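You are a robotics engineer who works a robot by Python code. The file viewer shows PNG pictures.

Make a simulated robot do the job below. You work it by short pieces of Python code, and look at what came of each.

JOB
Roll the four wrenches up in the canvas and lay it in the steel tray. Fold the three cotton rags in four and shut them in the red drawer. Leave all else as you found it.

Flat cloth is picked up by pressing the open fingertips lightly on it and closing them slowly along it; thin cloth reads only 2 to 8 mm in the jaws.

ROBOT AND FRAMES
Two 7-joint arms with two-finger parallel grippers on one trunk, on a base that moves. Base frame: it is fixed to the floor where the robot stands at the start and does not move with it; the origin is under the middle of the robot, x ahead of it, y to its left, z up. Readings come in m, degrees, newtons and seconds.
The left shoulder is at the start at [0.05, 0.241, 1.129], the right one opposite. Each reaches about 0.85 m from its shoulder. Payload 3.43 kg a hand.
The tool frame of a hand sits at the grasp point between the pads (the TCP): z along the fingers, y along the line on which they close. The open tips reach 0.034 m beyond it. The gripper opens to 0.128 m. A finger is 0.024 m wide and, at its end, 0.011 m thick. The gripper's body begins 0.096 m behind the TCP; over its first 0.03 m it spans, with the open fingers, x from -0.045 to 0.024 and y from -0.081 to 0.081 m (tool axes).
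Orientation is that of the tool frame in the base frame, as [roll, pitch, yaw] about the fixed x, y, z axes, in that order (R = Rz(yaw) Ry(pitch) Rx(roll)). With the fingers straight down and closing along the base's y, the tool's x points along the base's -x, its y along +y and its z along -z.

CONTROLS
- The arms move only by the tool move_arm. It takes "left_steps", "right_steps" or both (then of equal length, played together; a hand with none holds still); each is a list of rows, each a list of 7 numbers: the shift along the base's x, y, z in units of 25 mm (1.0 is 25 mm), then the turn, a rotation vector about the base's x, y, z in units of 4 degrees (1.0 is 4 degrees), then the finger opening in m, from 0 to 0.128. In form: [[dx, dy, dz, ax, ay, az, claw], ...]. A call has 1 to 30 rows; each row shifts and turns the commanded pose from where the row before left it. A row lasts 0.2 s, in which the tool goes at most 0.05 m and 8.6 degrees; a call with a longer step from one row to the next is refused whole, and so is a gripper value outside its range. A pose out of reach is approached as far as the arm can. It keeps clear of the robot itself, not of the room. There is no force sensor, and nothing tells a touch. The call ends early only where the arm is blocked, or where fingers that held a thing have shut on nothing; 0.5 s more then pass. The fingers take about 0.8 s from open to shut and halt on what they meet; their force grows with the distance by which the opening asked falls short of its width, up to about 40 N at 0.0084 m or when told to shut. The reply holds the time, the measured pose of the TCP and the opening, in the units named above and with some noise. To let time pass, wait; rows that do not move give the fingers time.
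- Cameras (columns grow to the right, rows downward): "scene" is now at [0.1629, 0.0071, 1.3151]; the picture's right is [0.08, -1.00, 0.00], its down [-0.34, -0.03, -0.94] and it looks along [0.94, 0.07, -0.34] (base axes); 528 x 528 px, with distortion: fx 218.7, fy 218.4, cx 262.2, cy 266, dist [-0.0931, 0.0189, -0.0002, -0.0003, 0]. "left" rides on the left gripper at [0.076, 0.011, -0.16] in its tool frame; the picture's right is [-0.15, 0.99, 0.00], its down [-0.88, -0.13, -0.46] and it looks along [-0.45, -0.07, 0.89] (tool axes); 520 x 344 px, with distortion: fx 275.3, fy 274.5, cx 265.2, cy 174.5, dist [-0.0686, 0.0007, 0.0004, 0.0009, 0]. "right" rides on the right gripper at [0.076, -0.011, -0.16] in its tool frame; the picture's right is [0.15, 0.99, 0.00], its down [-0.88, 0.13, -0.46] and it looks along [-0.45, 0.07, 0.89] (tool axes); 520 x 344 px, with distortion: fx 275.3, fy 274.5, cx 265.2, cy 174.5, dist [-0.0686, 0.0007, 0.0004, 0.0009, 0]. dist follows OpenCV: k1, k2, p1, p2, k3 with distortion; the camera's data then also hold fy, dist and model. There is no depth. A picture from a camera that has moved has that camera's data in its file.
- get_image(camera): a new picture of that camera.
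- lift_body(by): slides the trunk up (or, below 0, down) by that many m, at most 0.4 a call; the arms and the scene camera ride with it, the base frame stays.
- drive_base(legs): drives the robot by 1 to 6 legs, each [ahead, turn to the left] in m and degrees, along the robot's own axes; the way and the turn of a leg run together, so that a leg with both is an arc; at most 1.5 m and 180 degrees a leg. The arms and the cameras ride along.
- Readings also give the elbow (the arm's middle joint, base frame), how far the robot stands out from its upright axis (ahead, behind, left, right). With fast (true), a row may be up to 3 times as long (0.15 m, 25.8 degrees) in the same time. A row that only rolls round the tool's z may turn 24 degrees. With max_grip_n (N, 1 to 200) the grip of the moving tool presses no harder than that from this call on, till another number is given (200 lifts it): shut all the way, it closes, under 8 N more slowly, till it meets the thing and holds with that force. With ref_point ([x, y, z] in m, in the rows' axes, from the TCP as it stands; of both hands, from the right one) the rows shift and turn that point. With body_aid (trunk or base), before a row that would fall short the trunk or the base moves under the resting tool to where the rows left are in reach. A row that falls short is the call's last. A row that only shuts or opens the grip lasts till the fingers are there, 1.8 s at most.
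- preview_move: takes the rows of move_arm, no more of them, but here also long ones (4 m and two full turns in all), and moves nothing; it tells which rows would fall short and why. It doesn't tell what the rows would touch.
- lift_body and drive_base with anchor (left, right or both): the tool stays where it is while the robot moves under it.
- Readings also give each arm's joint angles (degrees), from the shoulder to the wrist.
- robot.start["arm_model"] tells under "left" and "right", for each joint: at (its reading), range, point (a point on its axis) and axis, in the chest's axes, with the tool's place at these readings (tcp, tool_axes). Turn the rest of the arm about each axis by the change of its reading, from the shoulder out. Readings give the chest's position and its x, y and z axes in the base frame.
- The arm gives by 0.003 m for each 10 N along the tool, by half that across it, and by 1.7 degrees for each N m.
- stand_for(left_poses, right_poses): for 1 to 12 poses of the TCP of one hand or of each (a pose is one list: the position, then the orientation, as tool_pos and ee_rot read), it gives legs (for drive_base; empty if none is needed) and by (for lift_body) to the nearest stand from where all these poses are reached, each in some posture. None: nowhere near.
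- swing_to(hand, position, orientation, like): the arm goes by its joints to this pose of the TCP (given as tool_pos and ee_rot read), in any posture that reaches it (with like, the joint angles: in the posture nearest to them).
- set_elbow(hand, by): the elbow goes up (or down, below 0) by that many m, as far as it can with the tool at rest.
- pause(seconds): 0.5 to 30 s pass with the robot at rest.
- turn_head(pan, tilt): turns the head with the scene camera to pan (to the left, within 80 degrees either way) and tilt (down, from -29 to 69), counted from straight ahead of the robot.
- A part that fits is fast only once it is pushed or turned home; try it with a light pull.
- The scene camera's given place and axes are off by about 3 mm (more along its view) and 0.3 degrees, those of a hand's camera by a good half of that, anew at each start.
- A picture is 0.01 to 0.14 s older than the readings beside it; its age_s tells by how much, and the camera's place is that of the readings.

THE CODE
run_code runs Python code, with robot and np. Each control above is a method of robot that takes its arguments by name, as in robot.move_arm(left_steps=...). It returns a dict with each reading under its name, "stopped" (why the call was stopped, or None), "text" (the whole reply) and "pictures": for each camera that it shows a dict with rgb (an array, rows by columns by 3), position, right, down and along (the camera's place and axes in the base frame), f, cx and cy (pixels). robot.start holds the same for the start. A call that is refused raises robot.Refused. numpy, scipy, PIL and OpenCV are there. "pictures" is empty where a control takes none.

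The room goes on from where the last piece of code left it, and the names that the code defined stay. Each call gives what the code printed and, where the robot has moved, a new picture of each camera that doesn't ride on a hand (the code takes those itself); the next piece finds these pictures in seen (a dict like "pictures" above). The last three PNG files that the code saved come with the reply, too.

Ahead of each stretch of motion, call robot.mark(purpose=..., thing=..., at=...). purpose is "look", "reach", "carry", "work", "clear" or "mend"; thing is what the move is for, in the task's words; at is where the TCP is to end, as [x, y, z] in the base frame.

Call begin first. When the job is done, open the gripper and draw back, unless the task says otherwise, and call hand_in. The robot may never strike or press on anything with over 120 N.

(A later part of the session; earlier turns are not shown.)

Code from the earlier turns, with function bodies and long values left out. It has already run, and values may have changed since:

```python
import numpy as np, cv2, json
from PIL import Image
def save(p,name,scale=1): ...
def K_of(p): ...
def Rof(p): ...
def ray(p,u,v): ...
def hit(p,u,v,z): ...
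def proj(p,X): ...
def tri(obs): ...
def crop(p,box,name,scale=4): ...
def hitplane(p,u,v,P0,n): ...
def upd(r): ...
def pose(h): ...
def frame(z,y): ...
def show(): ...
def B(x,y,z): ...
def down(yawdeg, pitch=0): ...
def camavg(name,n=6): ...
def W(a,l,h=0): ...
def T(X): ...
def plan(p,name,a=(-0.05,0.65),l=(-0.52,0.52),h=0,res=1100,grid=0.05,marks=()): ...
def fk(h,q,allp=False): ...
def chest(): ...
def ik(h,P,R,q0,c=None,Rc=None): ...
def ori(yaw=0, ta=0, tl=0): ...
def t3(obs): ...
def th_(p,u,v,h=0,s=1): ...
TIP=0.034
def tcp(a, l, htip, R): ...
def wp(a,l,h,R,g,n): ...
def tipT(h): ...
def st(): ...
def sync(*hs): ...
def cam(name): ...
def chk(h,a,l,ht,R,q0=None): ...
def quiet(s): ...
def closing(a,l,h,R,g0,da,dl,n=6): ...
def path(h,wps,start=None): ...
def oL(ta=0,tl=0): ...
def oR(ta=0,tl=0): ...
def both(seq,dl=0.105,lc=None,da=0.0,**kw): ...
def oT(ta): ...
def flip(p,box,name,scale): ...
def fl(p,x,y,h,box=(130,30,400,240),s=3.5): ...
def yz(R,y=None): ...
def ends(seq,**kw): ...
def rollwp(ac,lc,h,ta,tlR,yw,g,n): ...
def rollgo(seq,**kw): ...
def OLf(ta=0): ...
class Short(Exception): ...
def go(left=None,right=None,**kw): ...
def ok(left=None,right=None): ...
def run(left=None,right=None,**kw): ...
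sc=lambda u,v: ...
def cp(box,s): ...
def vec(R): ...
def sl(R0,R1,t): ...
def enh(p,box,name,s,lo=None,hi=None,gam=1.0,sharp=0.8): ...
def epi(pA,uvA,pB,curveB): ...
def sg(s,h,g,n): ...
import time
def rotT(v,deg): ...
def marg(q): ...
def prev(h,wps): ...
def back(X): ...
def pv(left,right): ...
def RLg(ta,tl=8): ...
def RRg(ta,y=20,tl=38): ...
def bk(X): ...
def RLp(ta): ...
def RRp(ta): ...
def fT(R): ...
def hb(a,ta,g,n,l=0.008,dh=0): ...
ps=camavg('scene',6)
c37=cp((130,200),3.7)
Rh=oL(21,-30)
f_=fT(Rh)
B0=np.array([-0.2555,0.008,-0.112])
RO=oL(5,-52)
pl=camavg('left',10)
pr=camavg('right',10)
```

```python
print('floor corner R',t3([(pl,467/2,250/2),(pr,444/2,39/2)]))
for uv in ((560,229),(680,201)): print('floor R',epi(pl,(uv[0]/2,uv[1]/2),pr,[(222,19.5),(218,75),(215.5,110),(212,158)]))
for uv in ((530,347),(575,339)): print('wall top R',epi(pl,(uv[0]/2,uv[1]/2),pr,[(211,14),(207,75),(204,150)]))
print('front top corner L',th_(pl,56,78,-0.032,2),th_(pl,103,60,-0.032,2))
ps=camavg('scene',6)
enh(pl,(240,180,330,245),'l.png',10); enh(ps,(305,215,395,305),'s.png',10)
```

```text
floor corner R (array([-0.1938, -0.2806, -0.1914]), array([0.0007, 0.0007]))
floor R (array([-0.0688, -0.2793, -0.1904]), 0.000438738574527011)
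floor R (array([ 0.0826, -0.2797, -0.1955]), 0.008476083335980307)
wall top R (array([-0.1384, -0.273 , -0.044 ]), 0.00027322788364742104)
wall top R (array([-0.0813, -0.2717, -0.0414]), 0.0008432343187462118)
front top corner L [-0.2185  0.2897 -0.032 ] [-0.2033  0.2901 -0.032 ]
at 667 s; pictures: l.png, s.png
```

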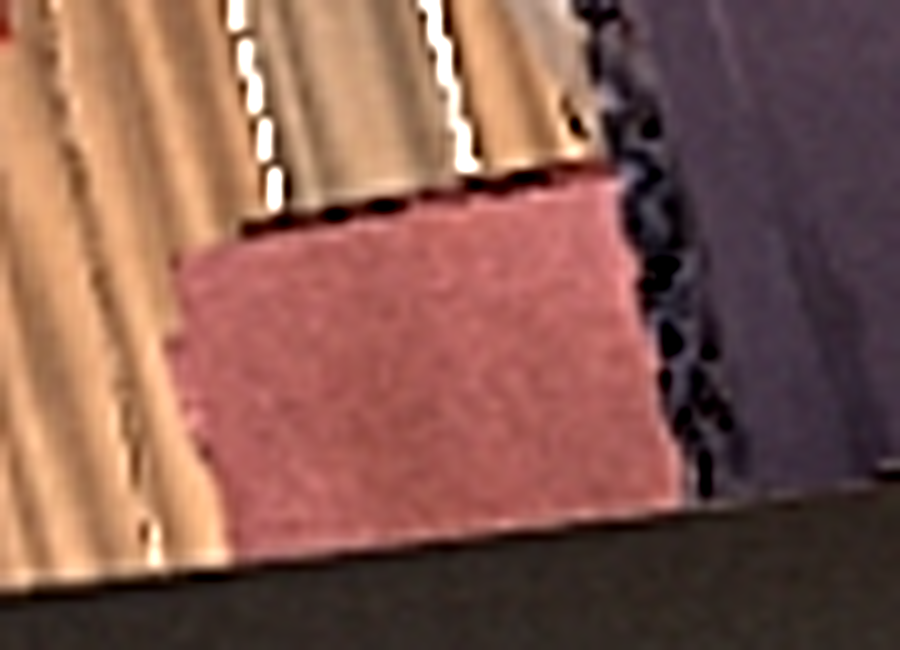

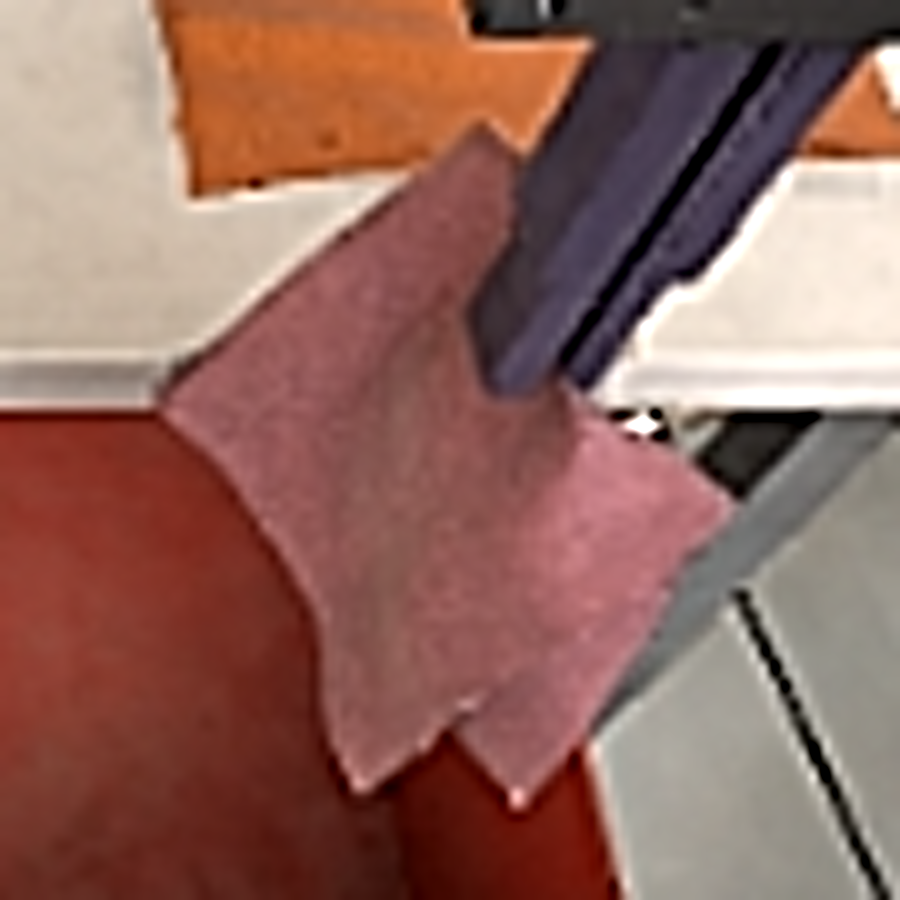

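```python
c10=cp((305,215),10); tp=tipT('right')
for n,su,ru in (('Lnear',(362,792),(578,113)),('Rnear',(518,805),(515,84)),('Lfar',(162,400),(611,330)),('flop',(740,505),(436,182)),('nose top',(485,122),(500,400))):
    X,e=t3([(ps,*c10(*su)),(pr,ru[0]/2,ru[1]/2)]); print(n,(X-tp).round(3),e)
FL=-0.191
def lay(l0,sg,A=-0.078):
    # sg=+1: drawn to the left
    s=[(-0.092,0.0,-0.02,0,6),(A-0.004,0.0,FL+0.135,5,2),(A,0.052,FL+0.093,15,5),(A,0.095,FL+0.050,26,4),(A,0.135,FL+0.016,35,4),(A,0.152,FL+0.009,38,2)]
    return [wp(a,l0+sg*d,h,ori(0,0,-sg*t),0,n) for a,d,h,t,n in s]
print(prev('right',lay(-0.238,1)))
```

```text
Lnear [-0.06   0.016 -0.112] [0.0013 0.0013]
Rnear [-0.07  -0.018 -0.098] [0.0009 0.0009]
Lfar [ 0.055  0.056 -0.102] [0.0007 0.0007]
flop [-0.036 -0.04  -0.003] [0.0003 0.0003]
nose top [ 0.058 -0.003  0.001] [0.0096 0.0096]
right hand would fall short: row 22, 23 (row 22: the arm would meet the robot's body; short by 0.01 m and 2.0 degrees; the last pose is in reach with the trunk moved by -0.1 m; with body_aid the robot looks for a place from which
at 667 s; pictures: scene
```

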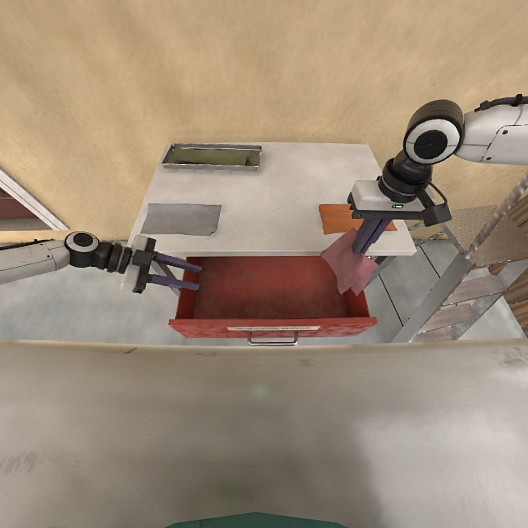

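```python
robot.mark(purpose='carry',thing='pink cotton rag',at=list(map(float,tcp(-0.078,-0.09,FL+0.009,ori(0,0,-50)))))
r=upd(robot.lift_body(by=-0.10,anchor='left')); print(r['stopped'])
cam('left'); sync(); st()
def lay(l0,sg,A=-0.078,T0=50,T1=50):
    s=[(A-0.008,0.0,FL+0.135,T0,8),(A,0.052,FL+0.088,T0,5),(A,0.095,FL+0.048,T0,4),(A,0.135,FL+0.018,T1,4),(A,0.152,FL+0.011,T1,2)]
    return [wp(a,l0+sg*d,h,ori(0,0,-sg*t),0,n) for a,d,h,t,n in s]
for t in (45,55,62): print(t,prev('right',lay(-0.22,1,T0=t,T1=min(t,50))))
```

```text
None
left tip [-0.1084  0.1998  0.029 ] gap 0.0398 q [82.4, 73.7, -106.6, 108.3, 137.9, -45.0, -90.0] elb [-0.36  0.56  0.31]
right tip [-0.099  -0.1903  0.0492] gap 0.0027 q [108.9, 49.7, -114.9, 114.3, 97.4, -76.0, 60.7] elb [-0.26 -0.44  0.39]
t 669.0 None [-0.3, 0.101] [-0.514   0.0279 -0.8   ]
45 right hand would fall short: row 22, 23 (row 22: the arm would meet the robot's body; short by 0.009 m and 0.0 degrees; the last pose is in reach with the trunk moved by -0.1 m; with body_aid the robot looks for a place from which
55 right hand would fall short: row 18, 19, 20, 21, 22, 23 (row 18: the arm would meet the robot's body; short by 0.01 m and 1.0 degrees; the last pose is in reach with the trunk moved by -0.15 m; with body_aid the robot looks for a 
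62 right hand would fall short: row 16, 17, 22, 23 (row 16: the arm would meet the robot's body; short by 0.015 m and 0.0 degrees; the last pose is in reach with the trunk moved by -0.15 m; with body_aid the robot looks for a place f
at 669 s; pictures: scene
```

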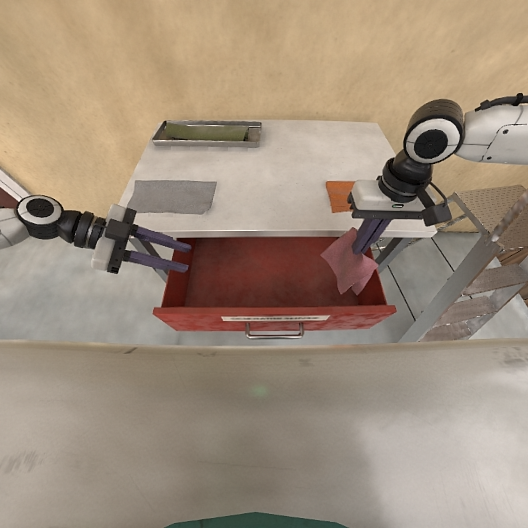

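```python
RLf=ori(0,8,0); print(np.degrees((RLf*RO.inv()).magnitude()))
r=run(left=[wp(-0.04,0.27,0.09,sl(RO,RLf,0.45),0.044,6),wp(0.115,0.305,0.07,RLf,0.044,8)],
      right=[wp(-0.09,-0.20,0.0,ori(0,0,-12),0,4),wp(-0.084,-0.222,FL+0.135,ori(0,0,-46),0,8)])
st()
time.sleep(1)
ps=camavg('scene',8); enh(ps,(260,200,420,330),'s.png',6,gam=0.85)
pr=camavg('right',4); save(pr,'r.png',2)
pl=camavg('left',4); save(pl,'l.png',2)
```

```text
99.90240705003667
left tip [0.1156 0.3051 0.0705] gap 0.0437 q [103.1, 32.4, -114.1, 62.7, 104.5, -73.6, 27.6] elb [-0.19  0.42  0.38]
right tip [-0.0842 -0.2212 -0.0559] gap 0.0027 q [91.6, 9.4, -130.6, 88.9, 84.0, -95.1, 80.5] elb [-0.15 -0.25  0.32]
t 672.4 None [-0.3, 0.101] [-0.514   0.0279 -0.8   ]
at 673 s; pictures: scene, s.png, r.png, l.png
```

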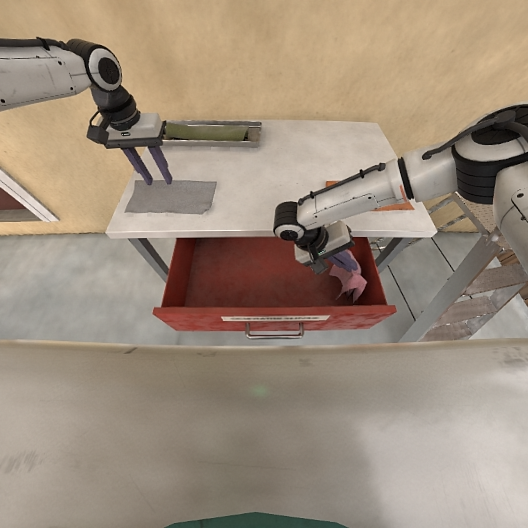

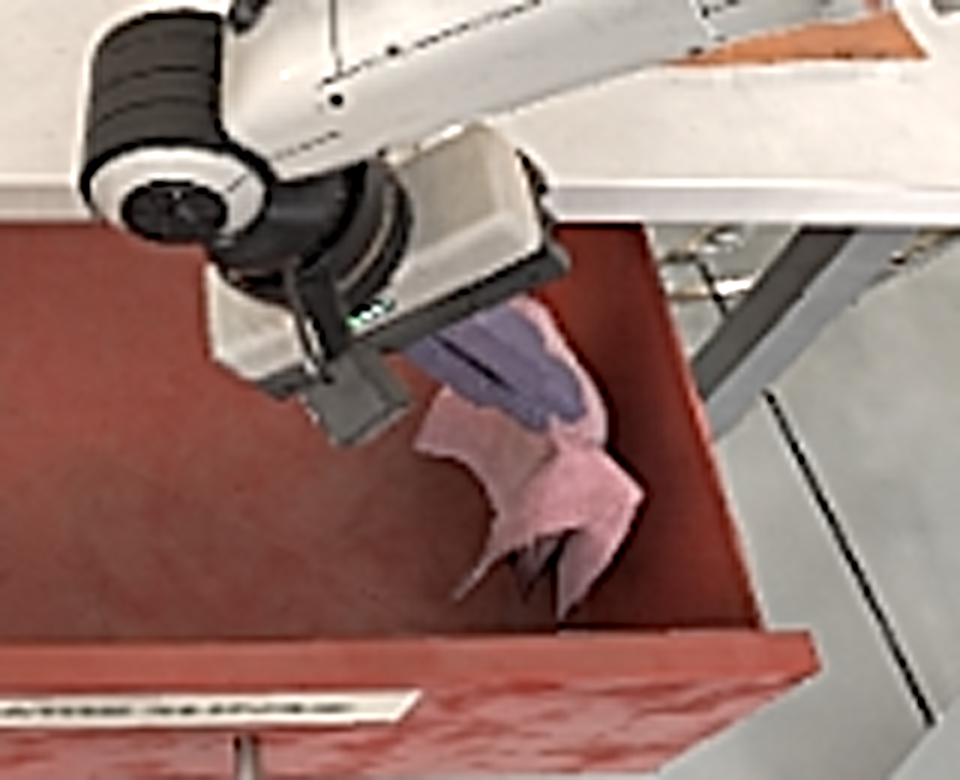

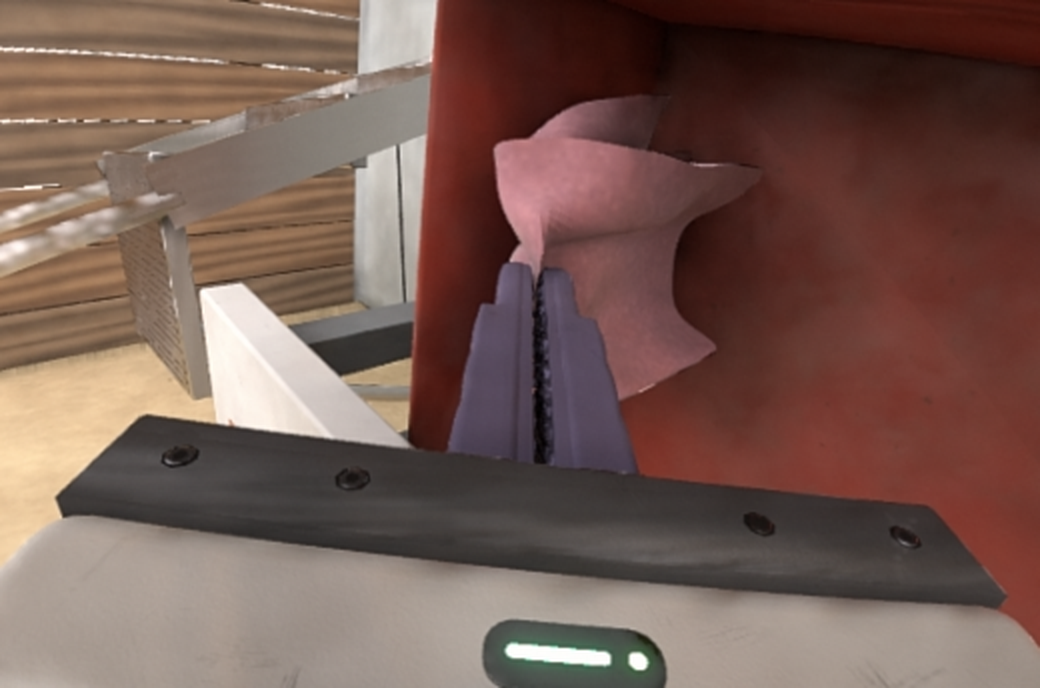

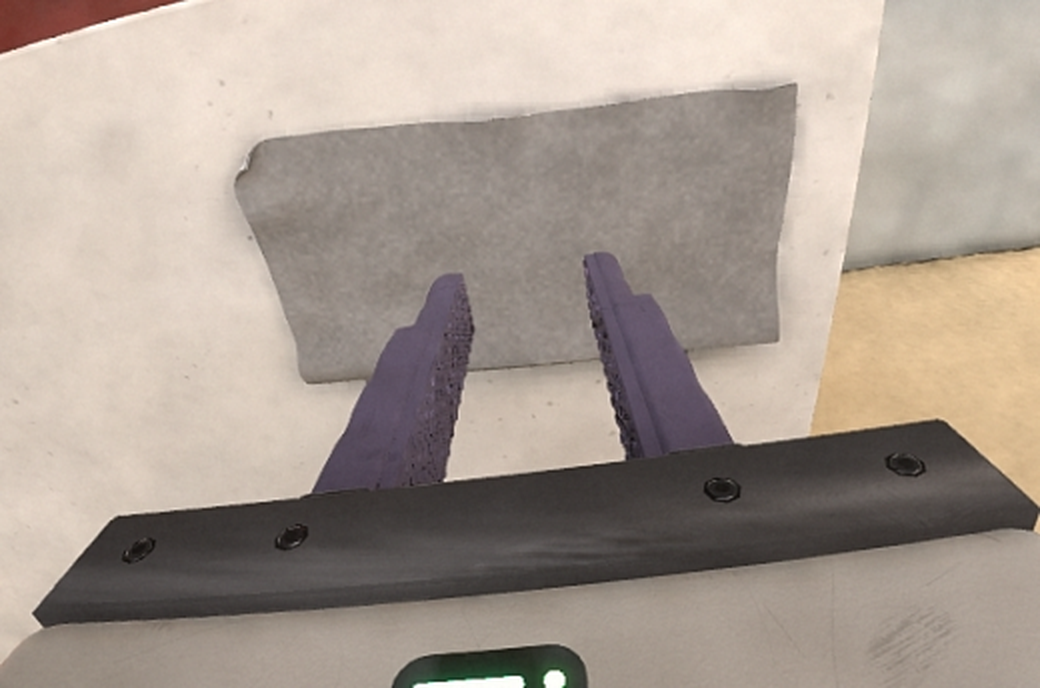

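```python
c6=cp((260,200),6); tp=tipT('right')
for n,su,ru in (('Lnear',(455,602),(763,173)),('Rnear',(560,625),(672,96)),('Lfar',(413,445),(716,348)),('ridge',(643,495),(496,146))):
    X,e=t3([(ps,*c6(*su)),(pr,ru[0]/2,ru[1]/2)]); print(n,(X-tp).round(3),X,e)
def lw(l,h,t,n,g=0,A=-0.08): return wp(A,l,FL+h,ori(0,0,-t),g,n)
print(prev('right',[lw(-0.225,0.108,46,2),lw(-0.17,0.085,46,5),lw(-0.13,0.048,44,4),lw(-0.095,0.018,40,4),lw(-0.08,0.011,38,2),lw(-0.07,0.014,36,2)]))
```

```text
Lnear [-0.052  0.028 -0.107] [-0.1364 -0.1932 -0.1627] [0.0009 0.0009]
Rnear [-0.076 -0.011 -0.079] [-0.1601 -0.2317 -0.1345] [0.0001 0.0001]
Lfar [ 0.007  0.057 -0.048] [-0.0771 -0.1646 -0.1035] [0.001 0.001]
ridge [-0.05  -0.021  0.009] [-0.134  -0.2417 -0.0468] [0.001 0.001]
ok
at 673 s; pictures: scene
```

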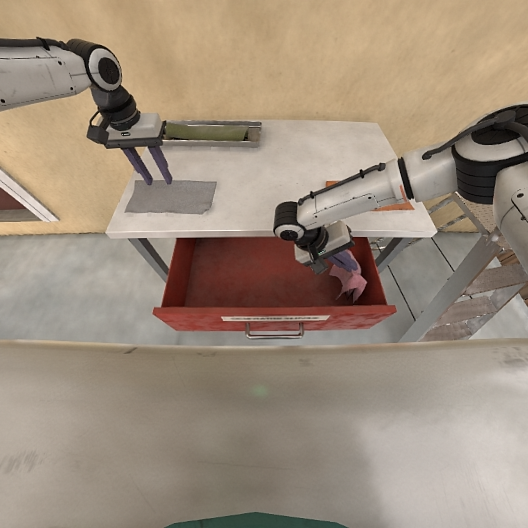

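```python
robot.mark(purpose='work',thing='pink cotton rag',at=list(map(float,lw(-0.08,0.011,38,1)[0])))
r=run(right=[lw(-0.228,0.110,46,2),lw(-0.165,0.083,46,6)])
st()
ps=camavg('scene',8); enh(ps,(260,220,400,320),'s.png',7,gam=0.85)
pr=camavg('right',4); save(pr,'r.png',2)
```

```text
left tip [0.1157 0.3047 0.0703] gap 0.0437 q [103.3, 32.5, -114.0, 63.0, 104.4, -73.6, 27.6] elb [-0.19  0.42  0.38]
right tip [-0.08   -0.1646 -0.1087] gap 0.0027 q [80.6, -0.3, -127.4, 72.9, 81.0, -96.8, 78.6] elb [-0.16 -0.19  0.26]
t 675.0 None [-0.3, 0.101] [-0.514   0.0279 -0.8   ]
at 675 s; pictures: scene, s.png, r.png
```

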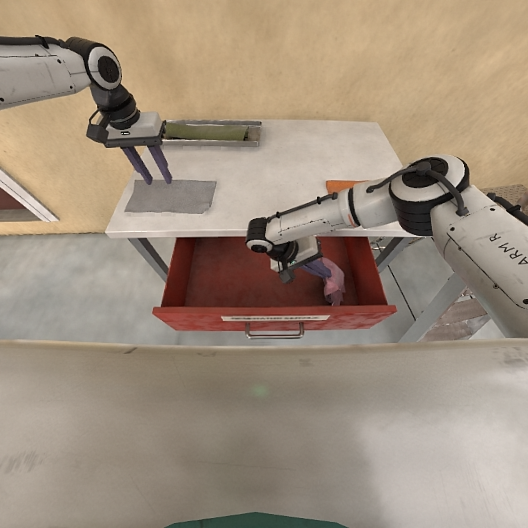

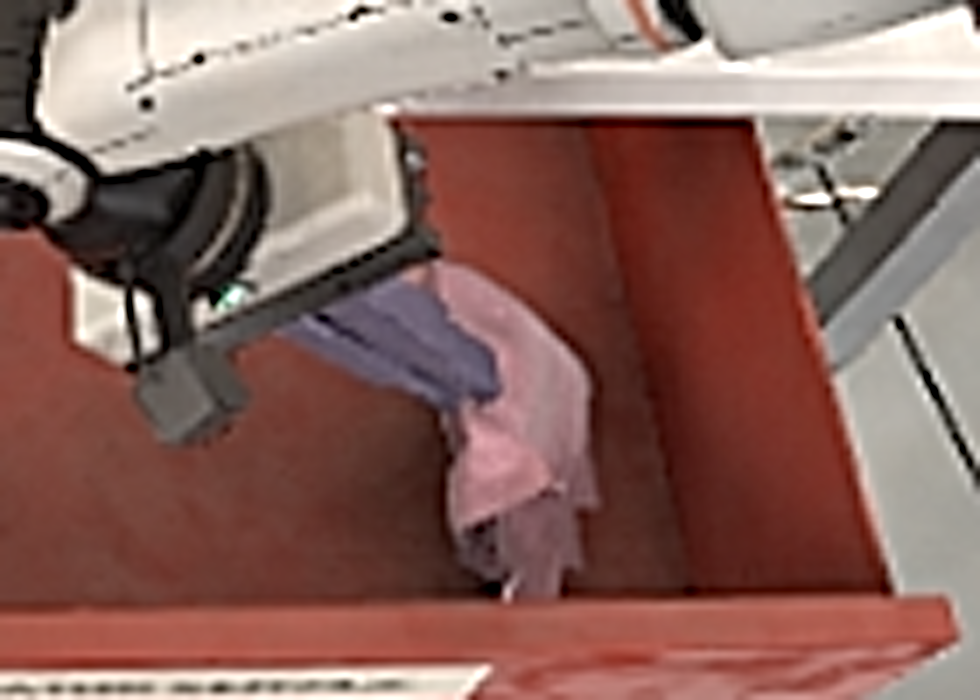

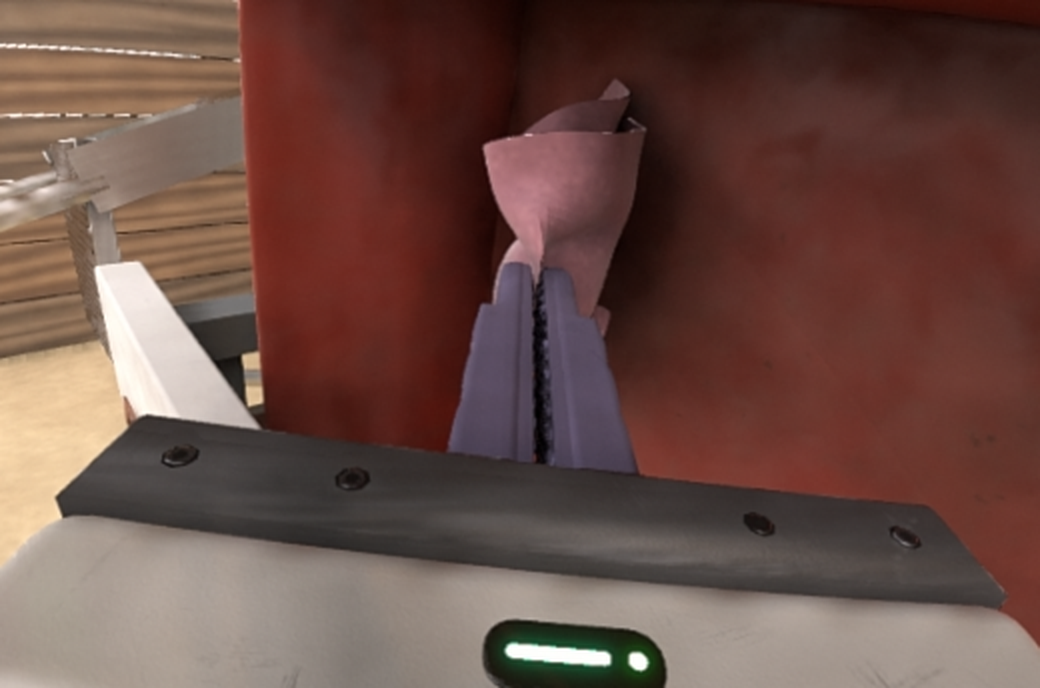

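```python
r=run(right=[lw(-0.125,0.048,44,4),lw(-0.09,0.020,40,4),lw(-0.072,0.012,37,2)])
st()
ps=camavg('scene',8); enh(ps,(240,220,380,320),'s.png',7,gam=0.85)
pr=camavg('right',4); save(pr,'r.png',2)
```

```text
left tip [0.1157 0.3047 0.0704] gap 0.0437 q [103.1, 32.5, -114.1, 63.0, 104.4, -73.4, 27.6] elb [-0.19  0.42  0.38]
right tip [-0.0798 -0.0713 -0.1789] gap 0.0029 q [68.1, -11.7, -122.4, 51.1, 76.7, -90.8, 73.0] elb [-0.19 -0.13  0.21]
t 677.7 None [-0.3, 0.101] [-0.514   0.0279 -0.8   ]
at 678 s; pictures: scene, s.png, r.png
```

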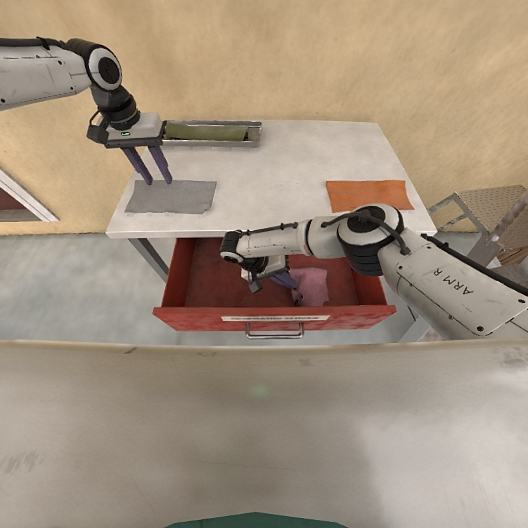

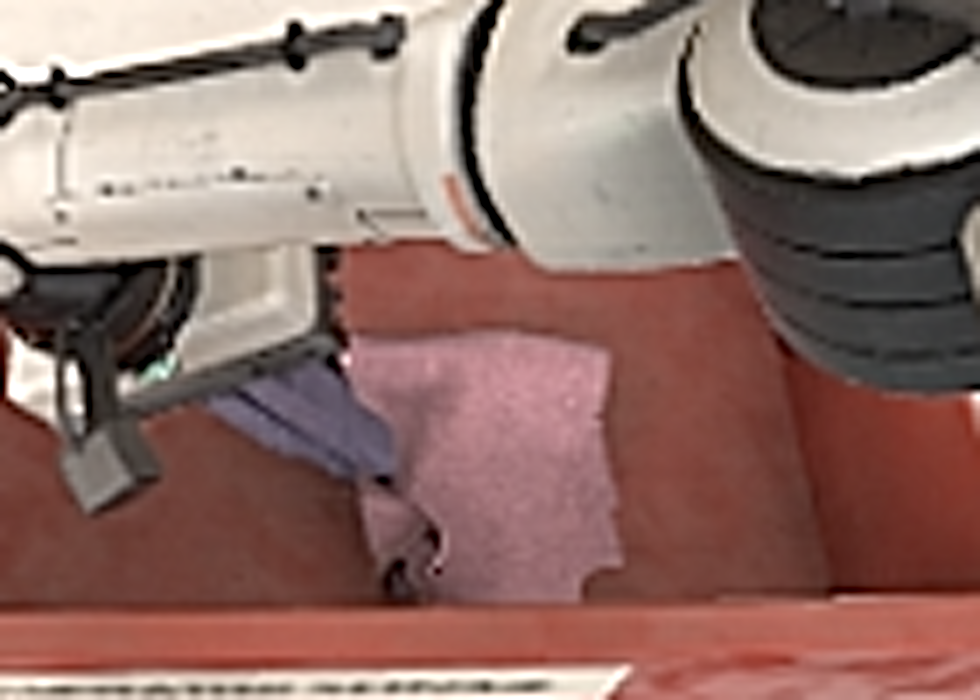

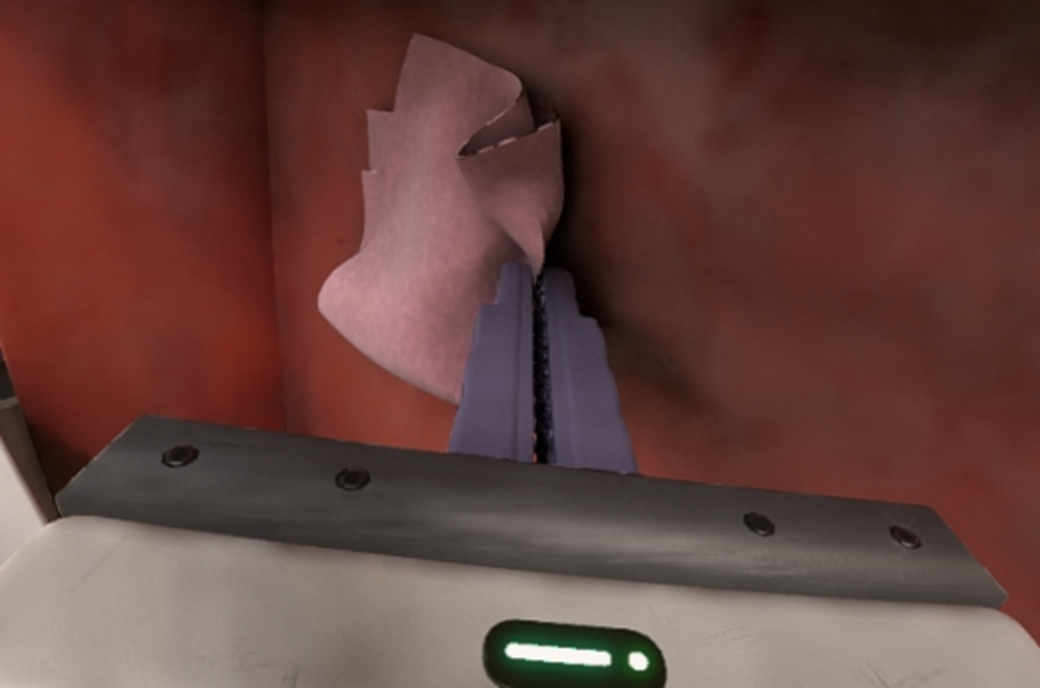

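```python
r=run(right=[lw(-0.064,0.014,25,4,0.028),lw(-0.048,0.014,18,2,0.03),lw(-0.025,0.016,12,2,0.03),lw(-0.03,0.07,5,3,0.04,-0.085)])
st()
pr=camavg('right',6); save(pr,'r.png',2)
ps=camavg('scene',8); enh(ps,(240,220,380,320),'s.png',7,gam=0.85)
```

```text
left tip [0.1156 0.3049 0.0701] gap 0.0437 q [103.0, 32.5, -114.1, 63.0, 104.3, -73.3, 27.6] elb [-0.19  0.42  0.38]
right tip [-0.0838 -0.0286 -0.1207] gap 0.04 q [78.5, 14.8, -108.8, 88.3, 77.5, -73.1, 77.6] elb [-0.16 -0.27  0.26]
t 680.5 None [-0.3, 0.101] [-0.514   0.0279 -0.8   ]
at 680 s; pictures: scene, r.png, s.png
```

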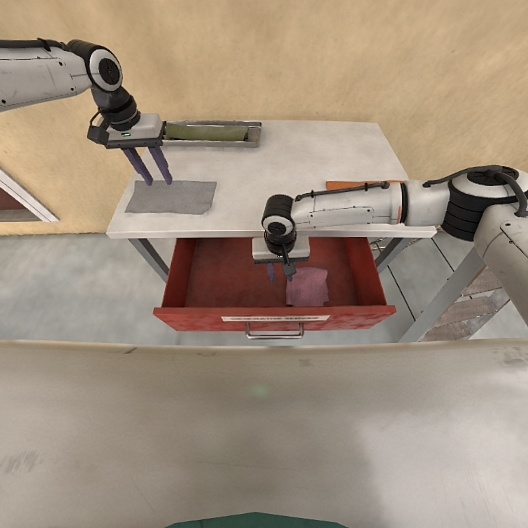

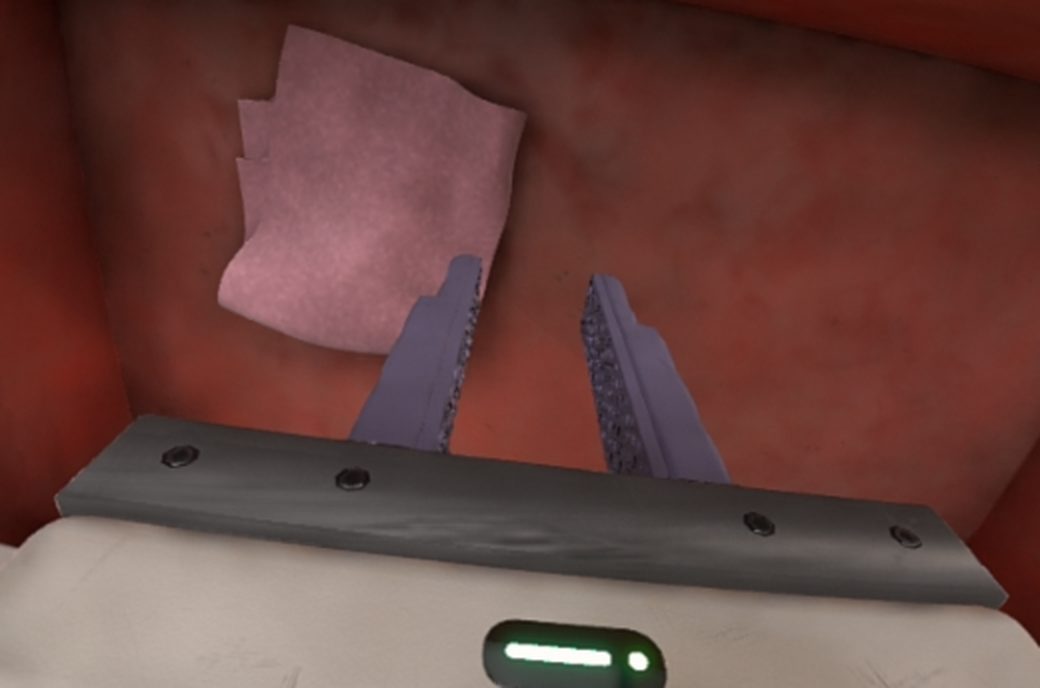

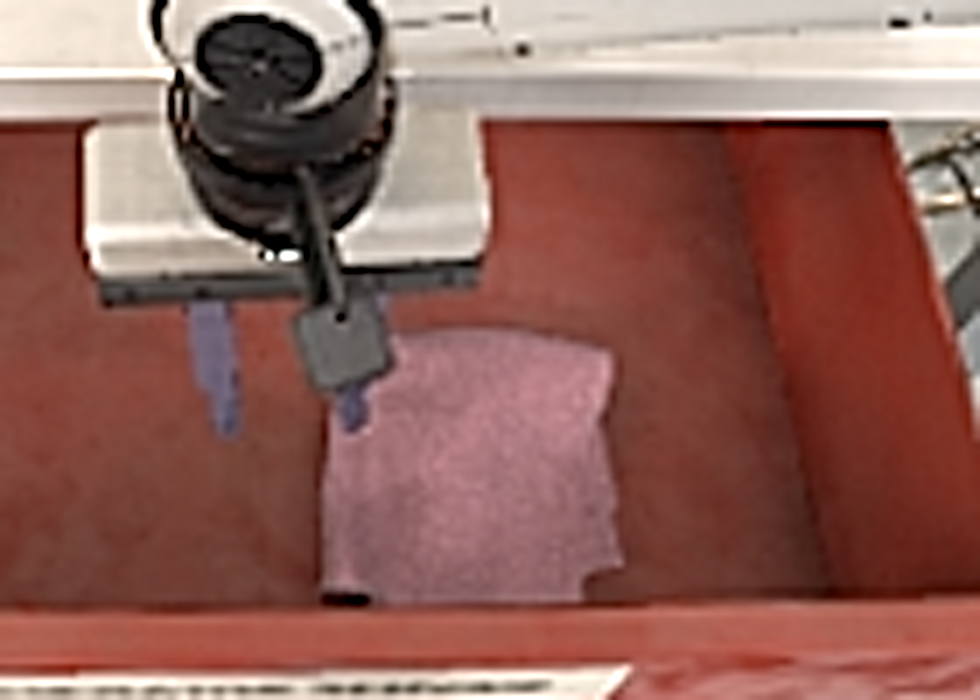

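```python
pr=camavg('right',12); pr_k1=pr
raw=plan(pr,'pp.png',a=(-0.21,0.03),l=(-0.28,0.0),h=FL+0.004,res=980,grid=0.02)
im=np.asarray(Image.open('pp.png')).astype(float); Image.fromarray(np.clip((im/200)**0.8*255,0,255).astype(np.uint8)).save('pp.png')
cn=[th_(pl,*uv,0.003,2) for uv in ((797,83),(779,342),(303,383),(240,145))]; print(cn,np.mean(cn,0))
print([th_(pl,*uv,0.003,2) for uv in ((520,117),(540,366))])
```

```text
[array([0.0659, 0.4267, 0.003 ]), array([0.2022, 0.4324, 0.003 ]), array([0.1891, 0.1603, 0.003 ]), array([0.0553, 0.1819, 0.003 ])] [0.128125 0.300325 0.003   ]
[array([0.064 , 0.3074, 0.003 ]), array([0.198, 0.298, 0.003])]
at 680 s; pictures: pp.png
```

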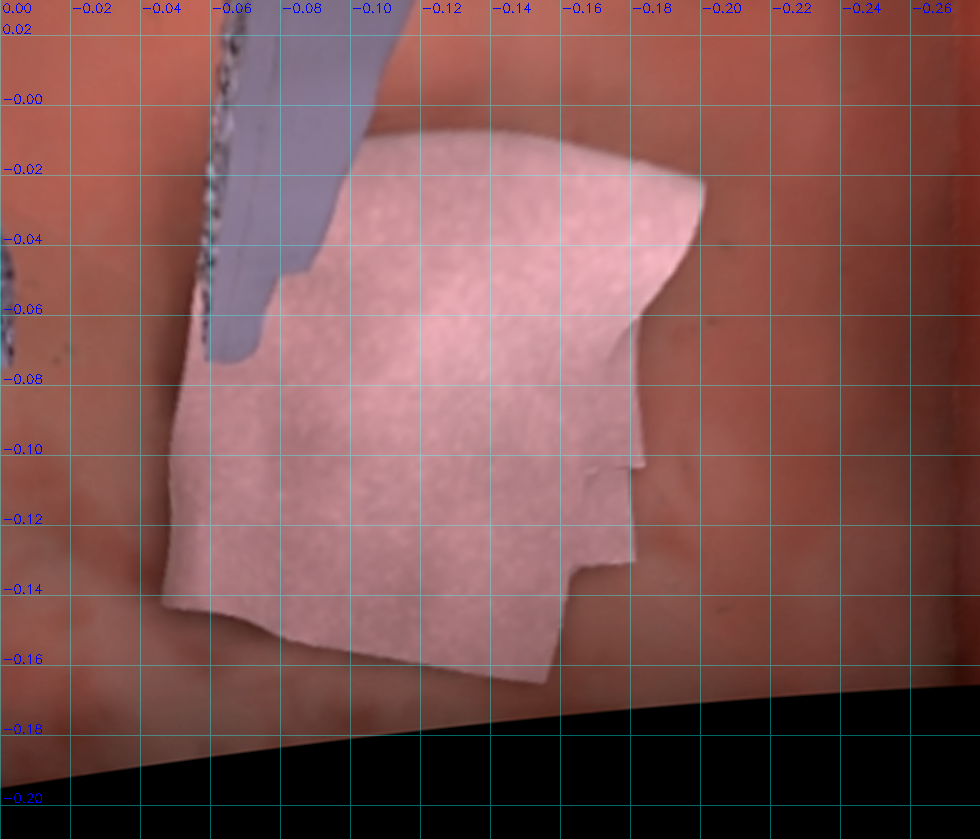

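```python
RGf=ori(-2.5,2,0); ROf=ori(0,10,0)
robot.mark(purpose='reach',thing='middle of the gray cotton rag',at=list(map(float,tcp(0.118,0.302,0.001,RGf))))
Lw=[wp(0.117,0.3025,0.018,RGf,0.044,3),wp(0.117,0.3025,0.0004,RGf,0.044,3),wp(0.1175,0.3025,0.0004,RGf,0.0,8),wp(0.1175,0.3025,0.001,RGf,0.0,2)]
Rw=[wp(-0.085,-0.07,0.0,ori(0,0,0),0.044,3),wp(-0.05,-0.17,0.07,ori(0,4,0),0.044,4),wp(0.115,-0.295,0.07,ROf,0.044,7)]
r=run(left=Lw,right=Rw)
st()
pl=camavg('left',3); save(pl,'l.png',2)
pr=camavg('right',4); save(pr,'r.png',2)
```

```text
left tip [0.1178 0.3018 0.0025] gap 0.0021 q [93.6, 25.5, -113.0, 48.8, 106.4, -74.3, 18.5] elb [-0.17  0.39  0.34]
right tip [ 0.1158 -0.2945  0.0704] gap 0.0439 q [95.0, 40.5, -97.7, 64.6, 91.4, -78.2, 23.9] elb [-0.21 -0.4   0.35]
t 684.0 None [-0.3, 0.101] [-0.514   0.0279 -0.8   ]
at 684 s; pictures: scene, l.png, r.png
```

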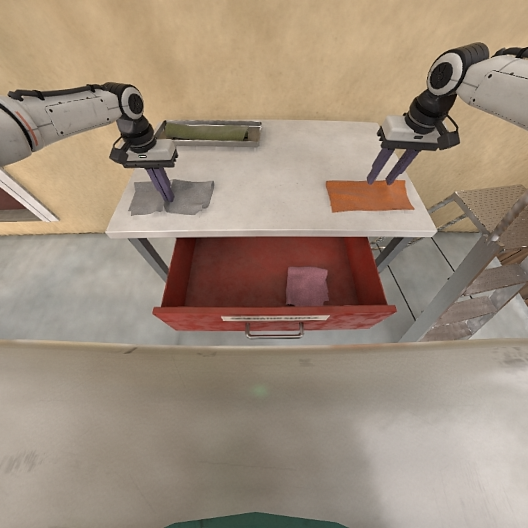

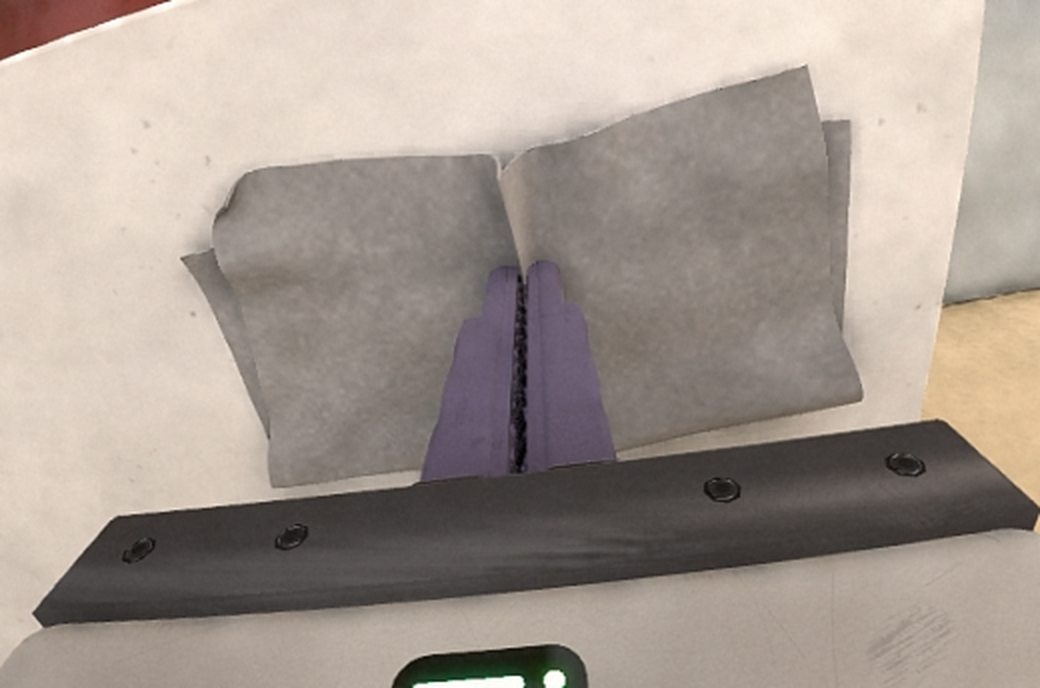

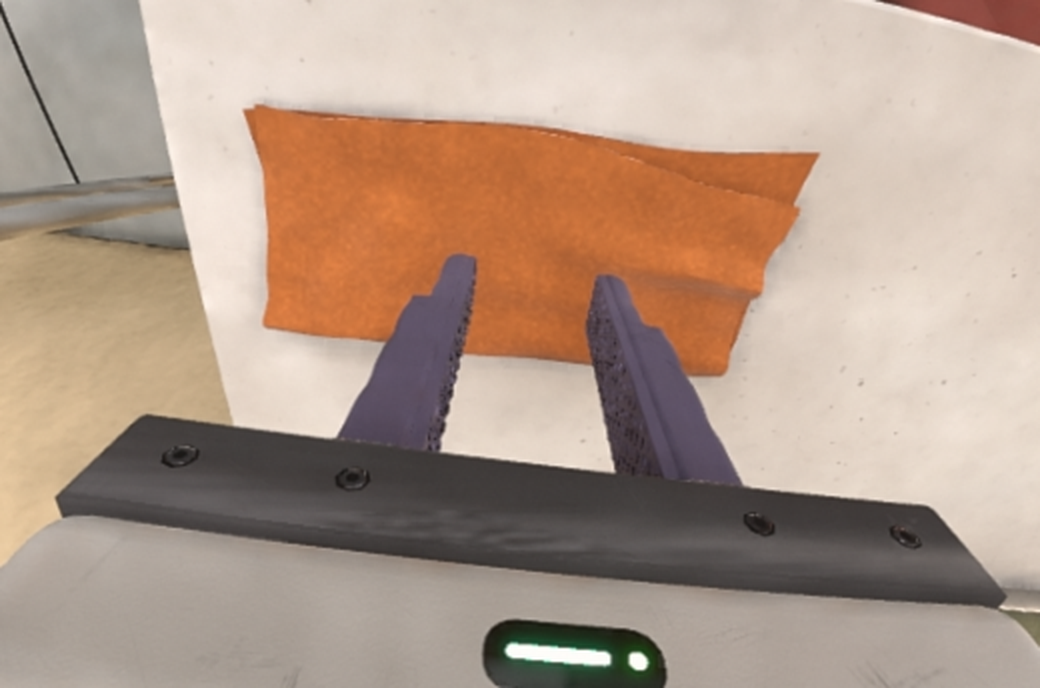

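```python
pl=camavg('left',8)
for n,uv,h in (('top near R',(235,180),.003),('bot near R',(181,257),.001),('nose R',(272,487),.005),('top near L',(807,66),.003),('bot near L',(850,120),.001),('nose L',(862,400),.005)): print(n,th_(pl,*uv,h,2))
plan(pl,'pl.png',a=(0.02,0.24),l=(0.14,0.46),h=0.003,res=1000,grid=0.02)
ps=camavg('scene',10); enh(ps,(115,160,235,230),'s.png',8)
enh(pl,(215,60,305,150),'l.png',10)
```

```text
top near R [0.0537 0.2082 0.003 ]
bot near R [0.0762 0.1739 0.001 ]
nose R [0.1882 0.1639 0.005 ]
top near L [0.0543 0.4023 0.003 ]
bot near L [0.0738 0.4183 0.001 ]
nose L [0.1895 0.431  0.005 ]
at 684 s; pictures: pl.png, s.png, l.png
```

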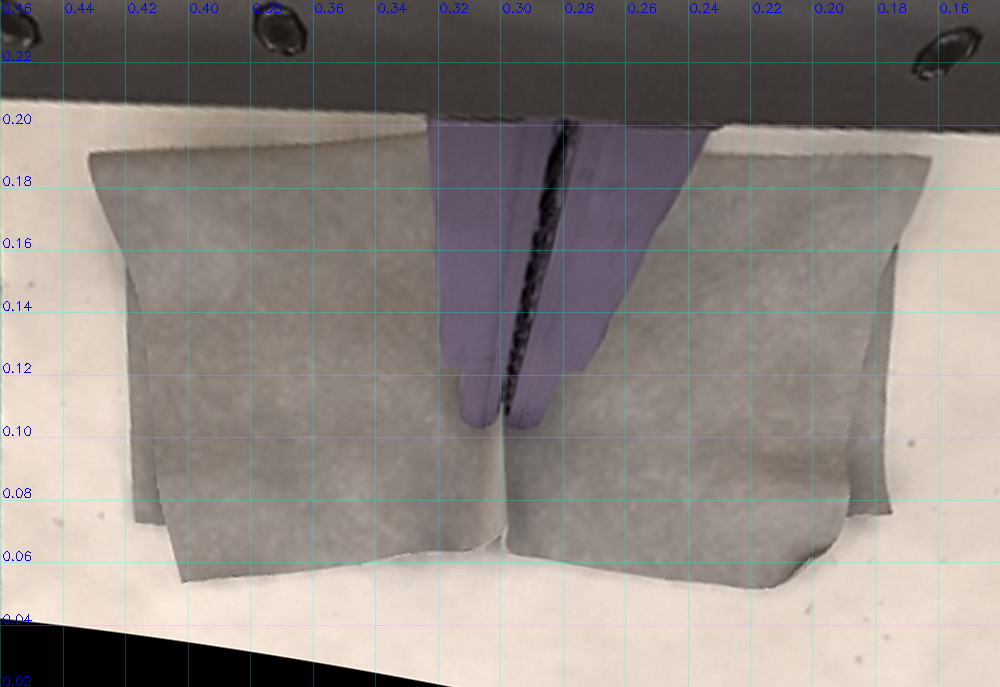

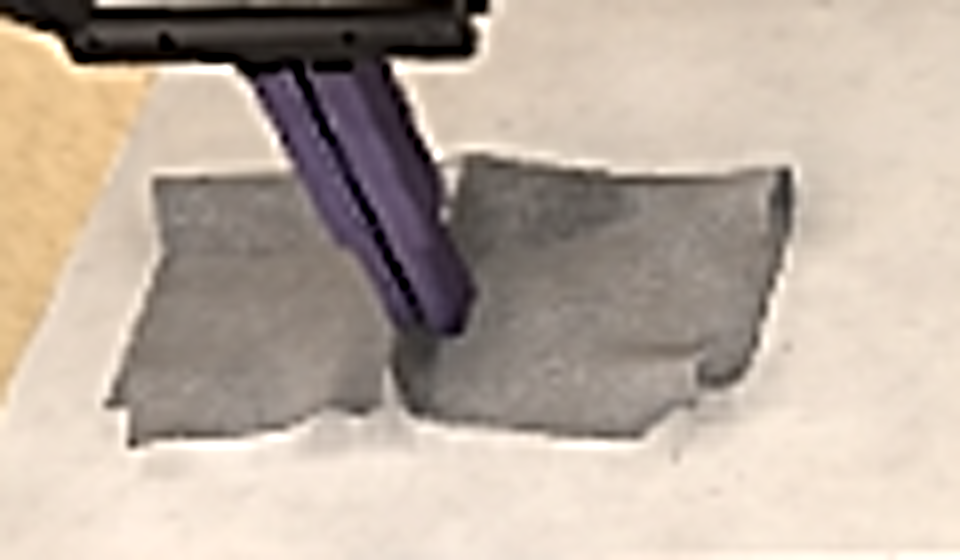

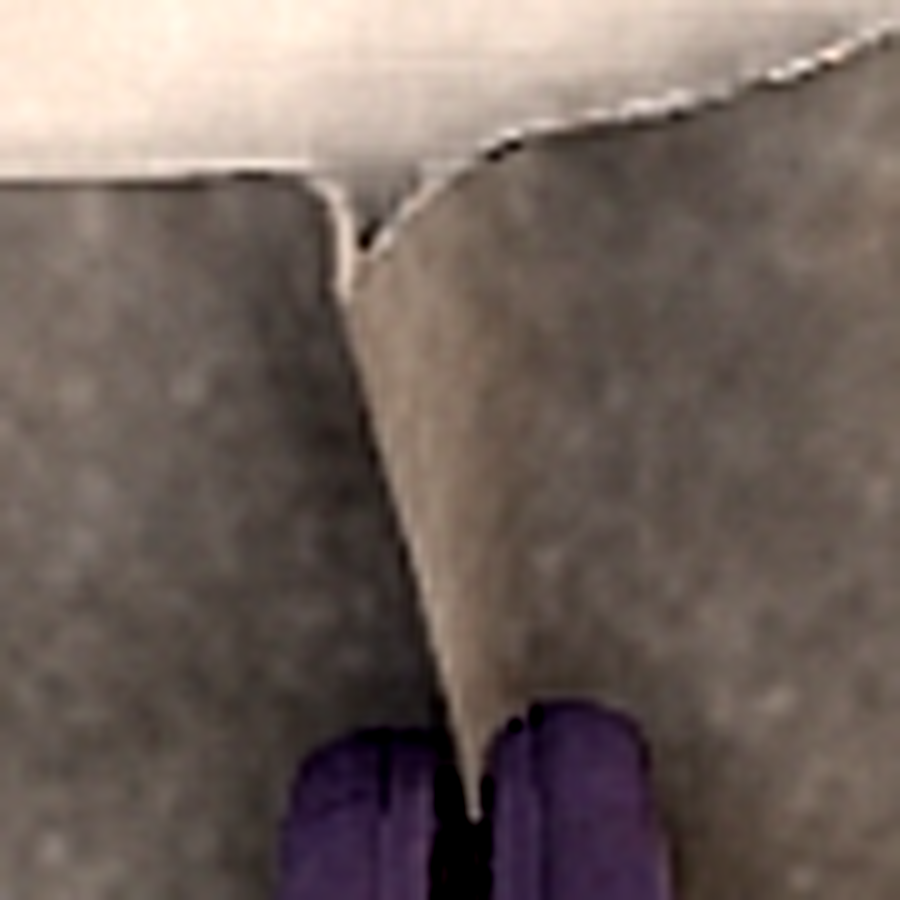

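```python
import inspect
st()
ps=cam('scene'); pl=cam('left'); pr=cam('right')
save(ps,'s.png',2); save(pl,'l.png',2); save(pr,'r.png',2)
```

```text
left tip [0.1178 0.3018 0.0025] gap 0.0021 q [93.6, 25.5, -113.0, 48.8, 106.4, -74.3, 18.5] elb [-0.17  0.39  0.34]
right tip [ 0.1158 -0.2945  0.0704] gap 0.0439 q [95.0, 40.5, -97.7, 64.6, 91.4, -78.2, 23.9] elb [-0.21 -0.4   0.35]
t 684.0 None [-0.3, 0.101] [-0.514   0.0279 -0.8   ]
at 684 s; pictures: s.png, l.png, r.png
```

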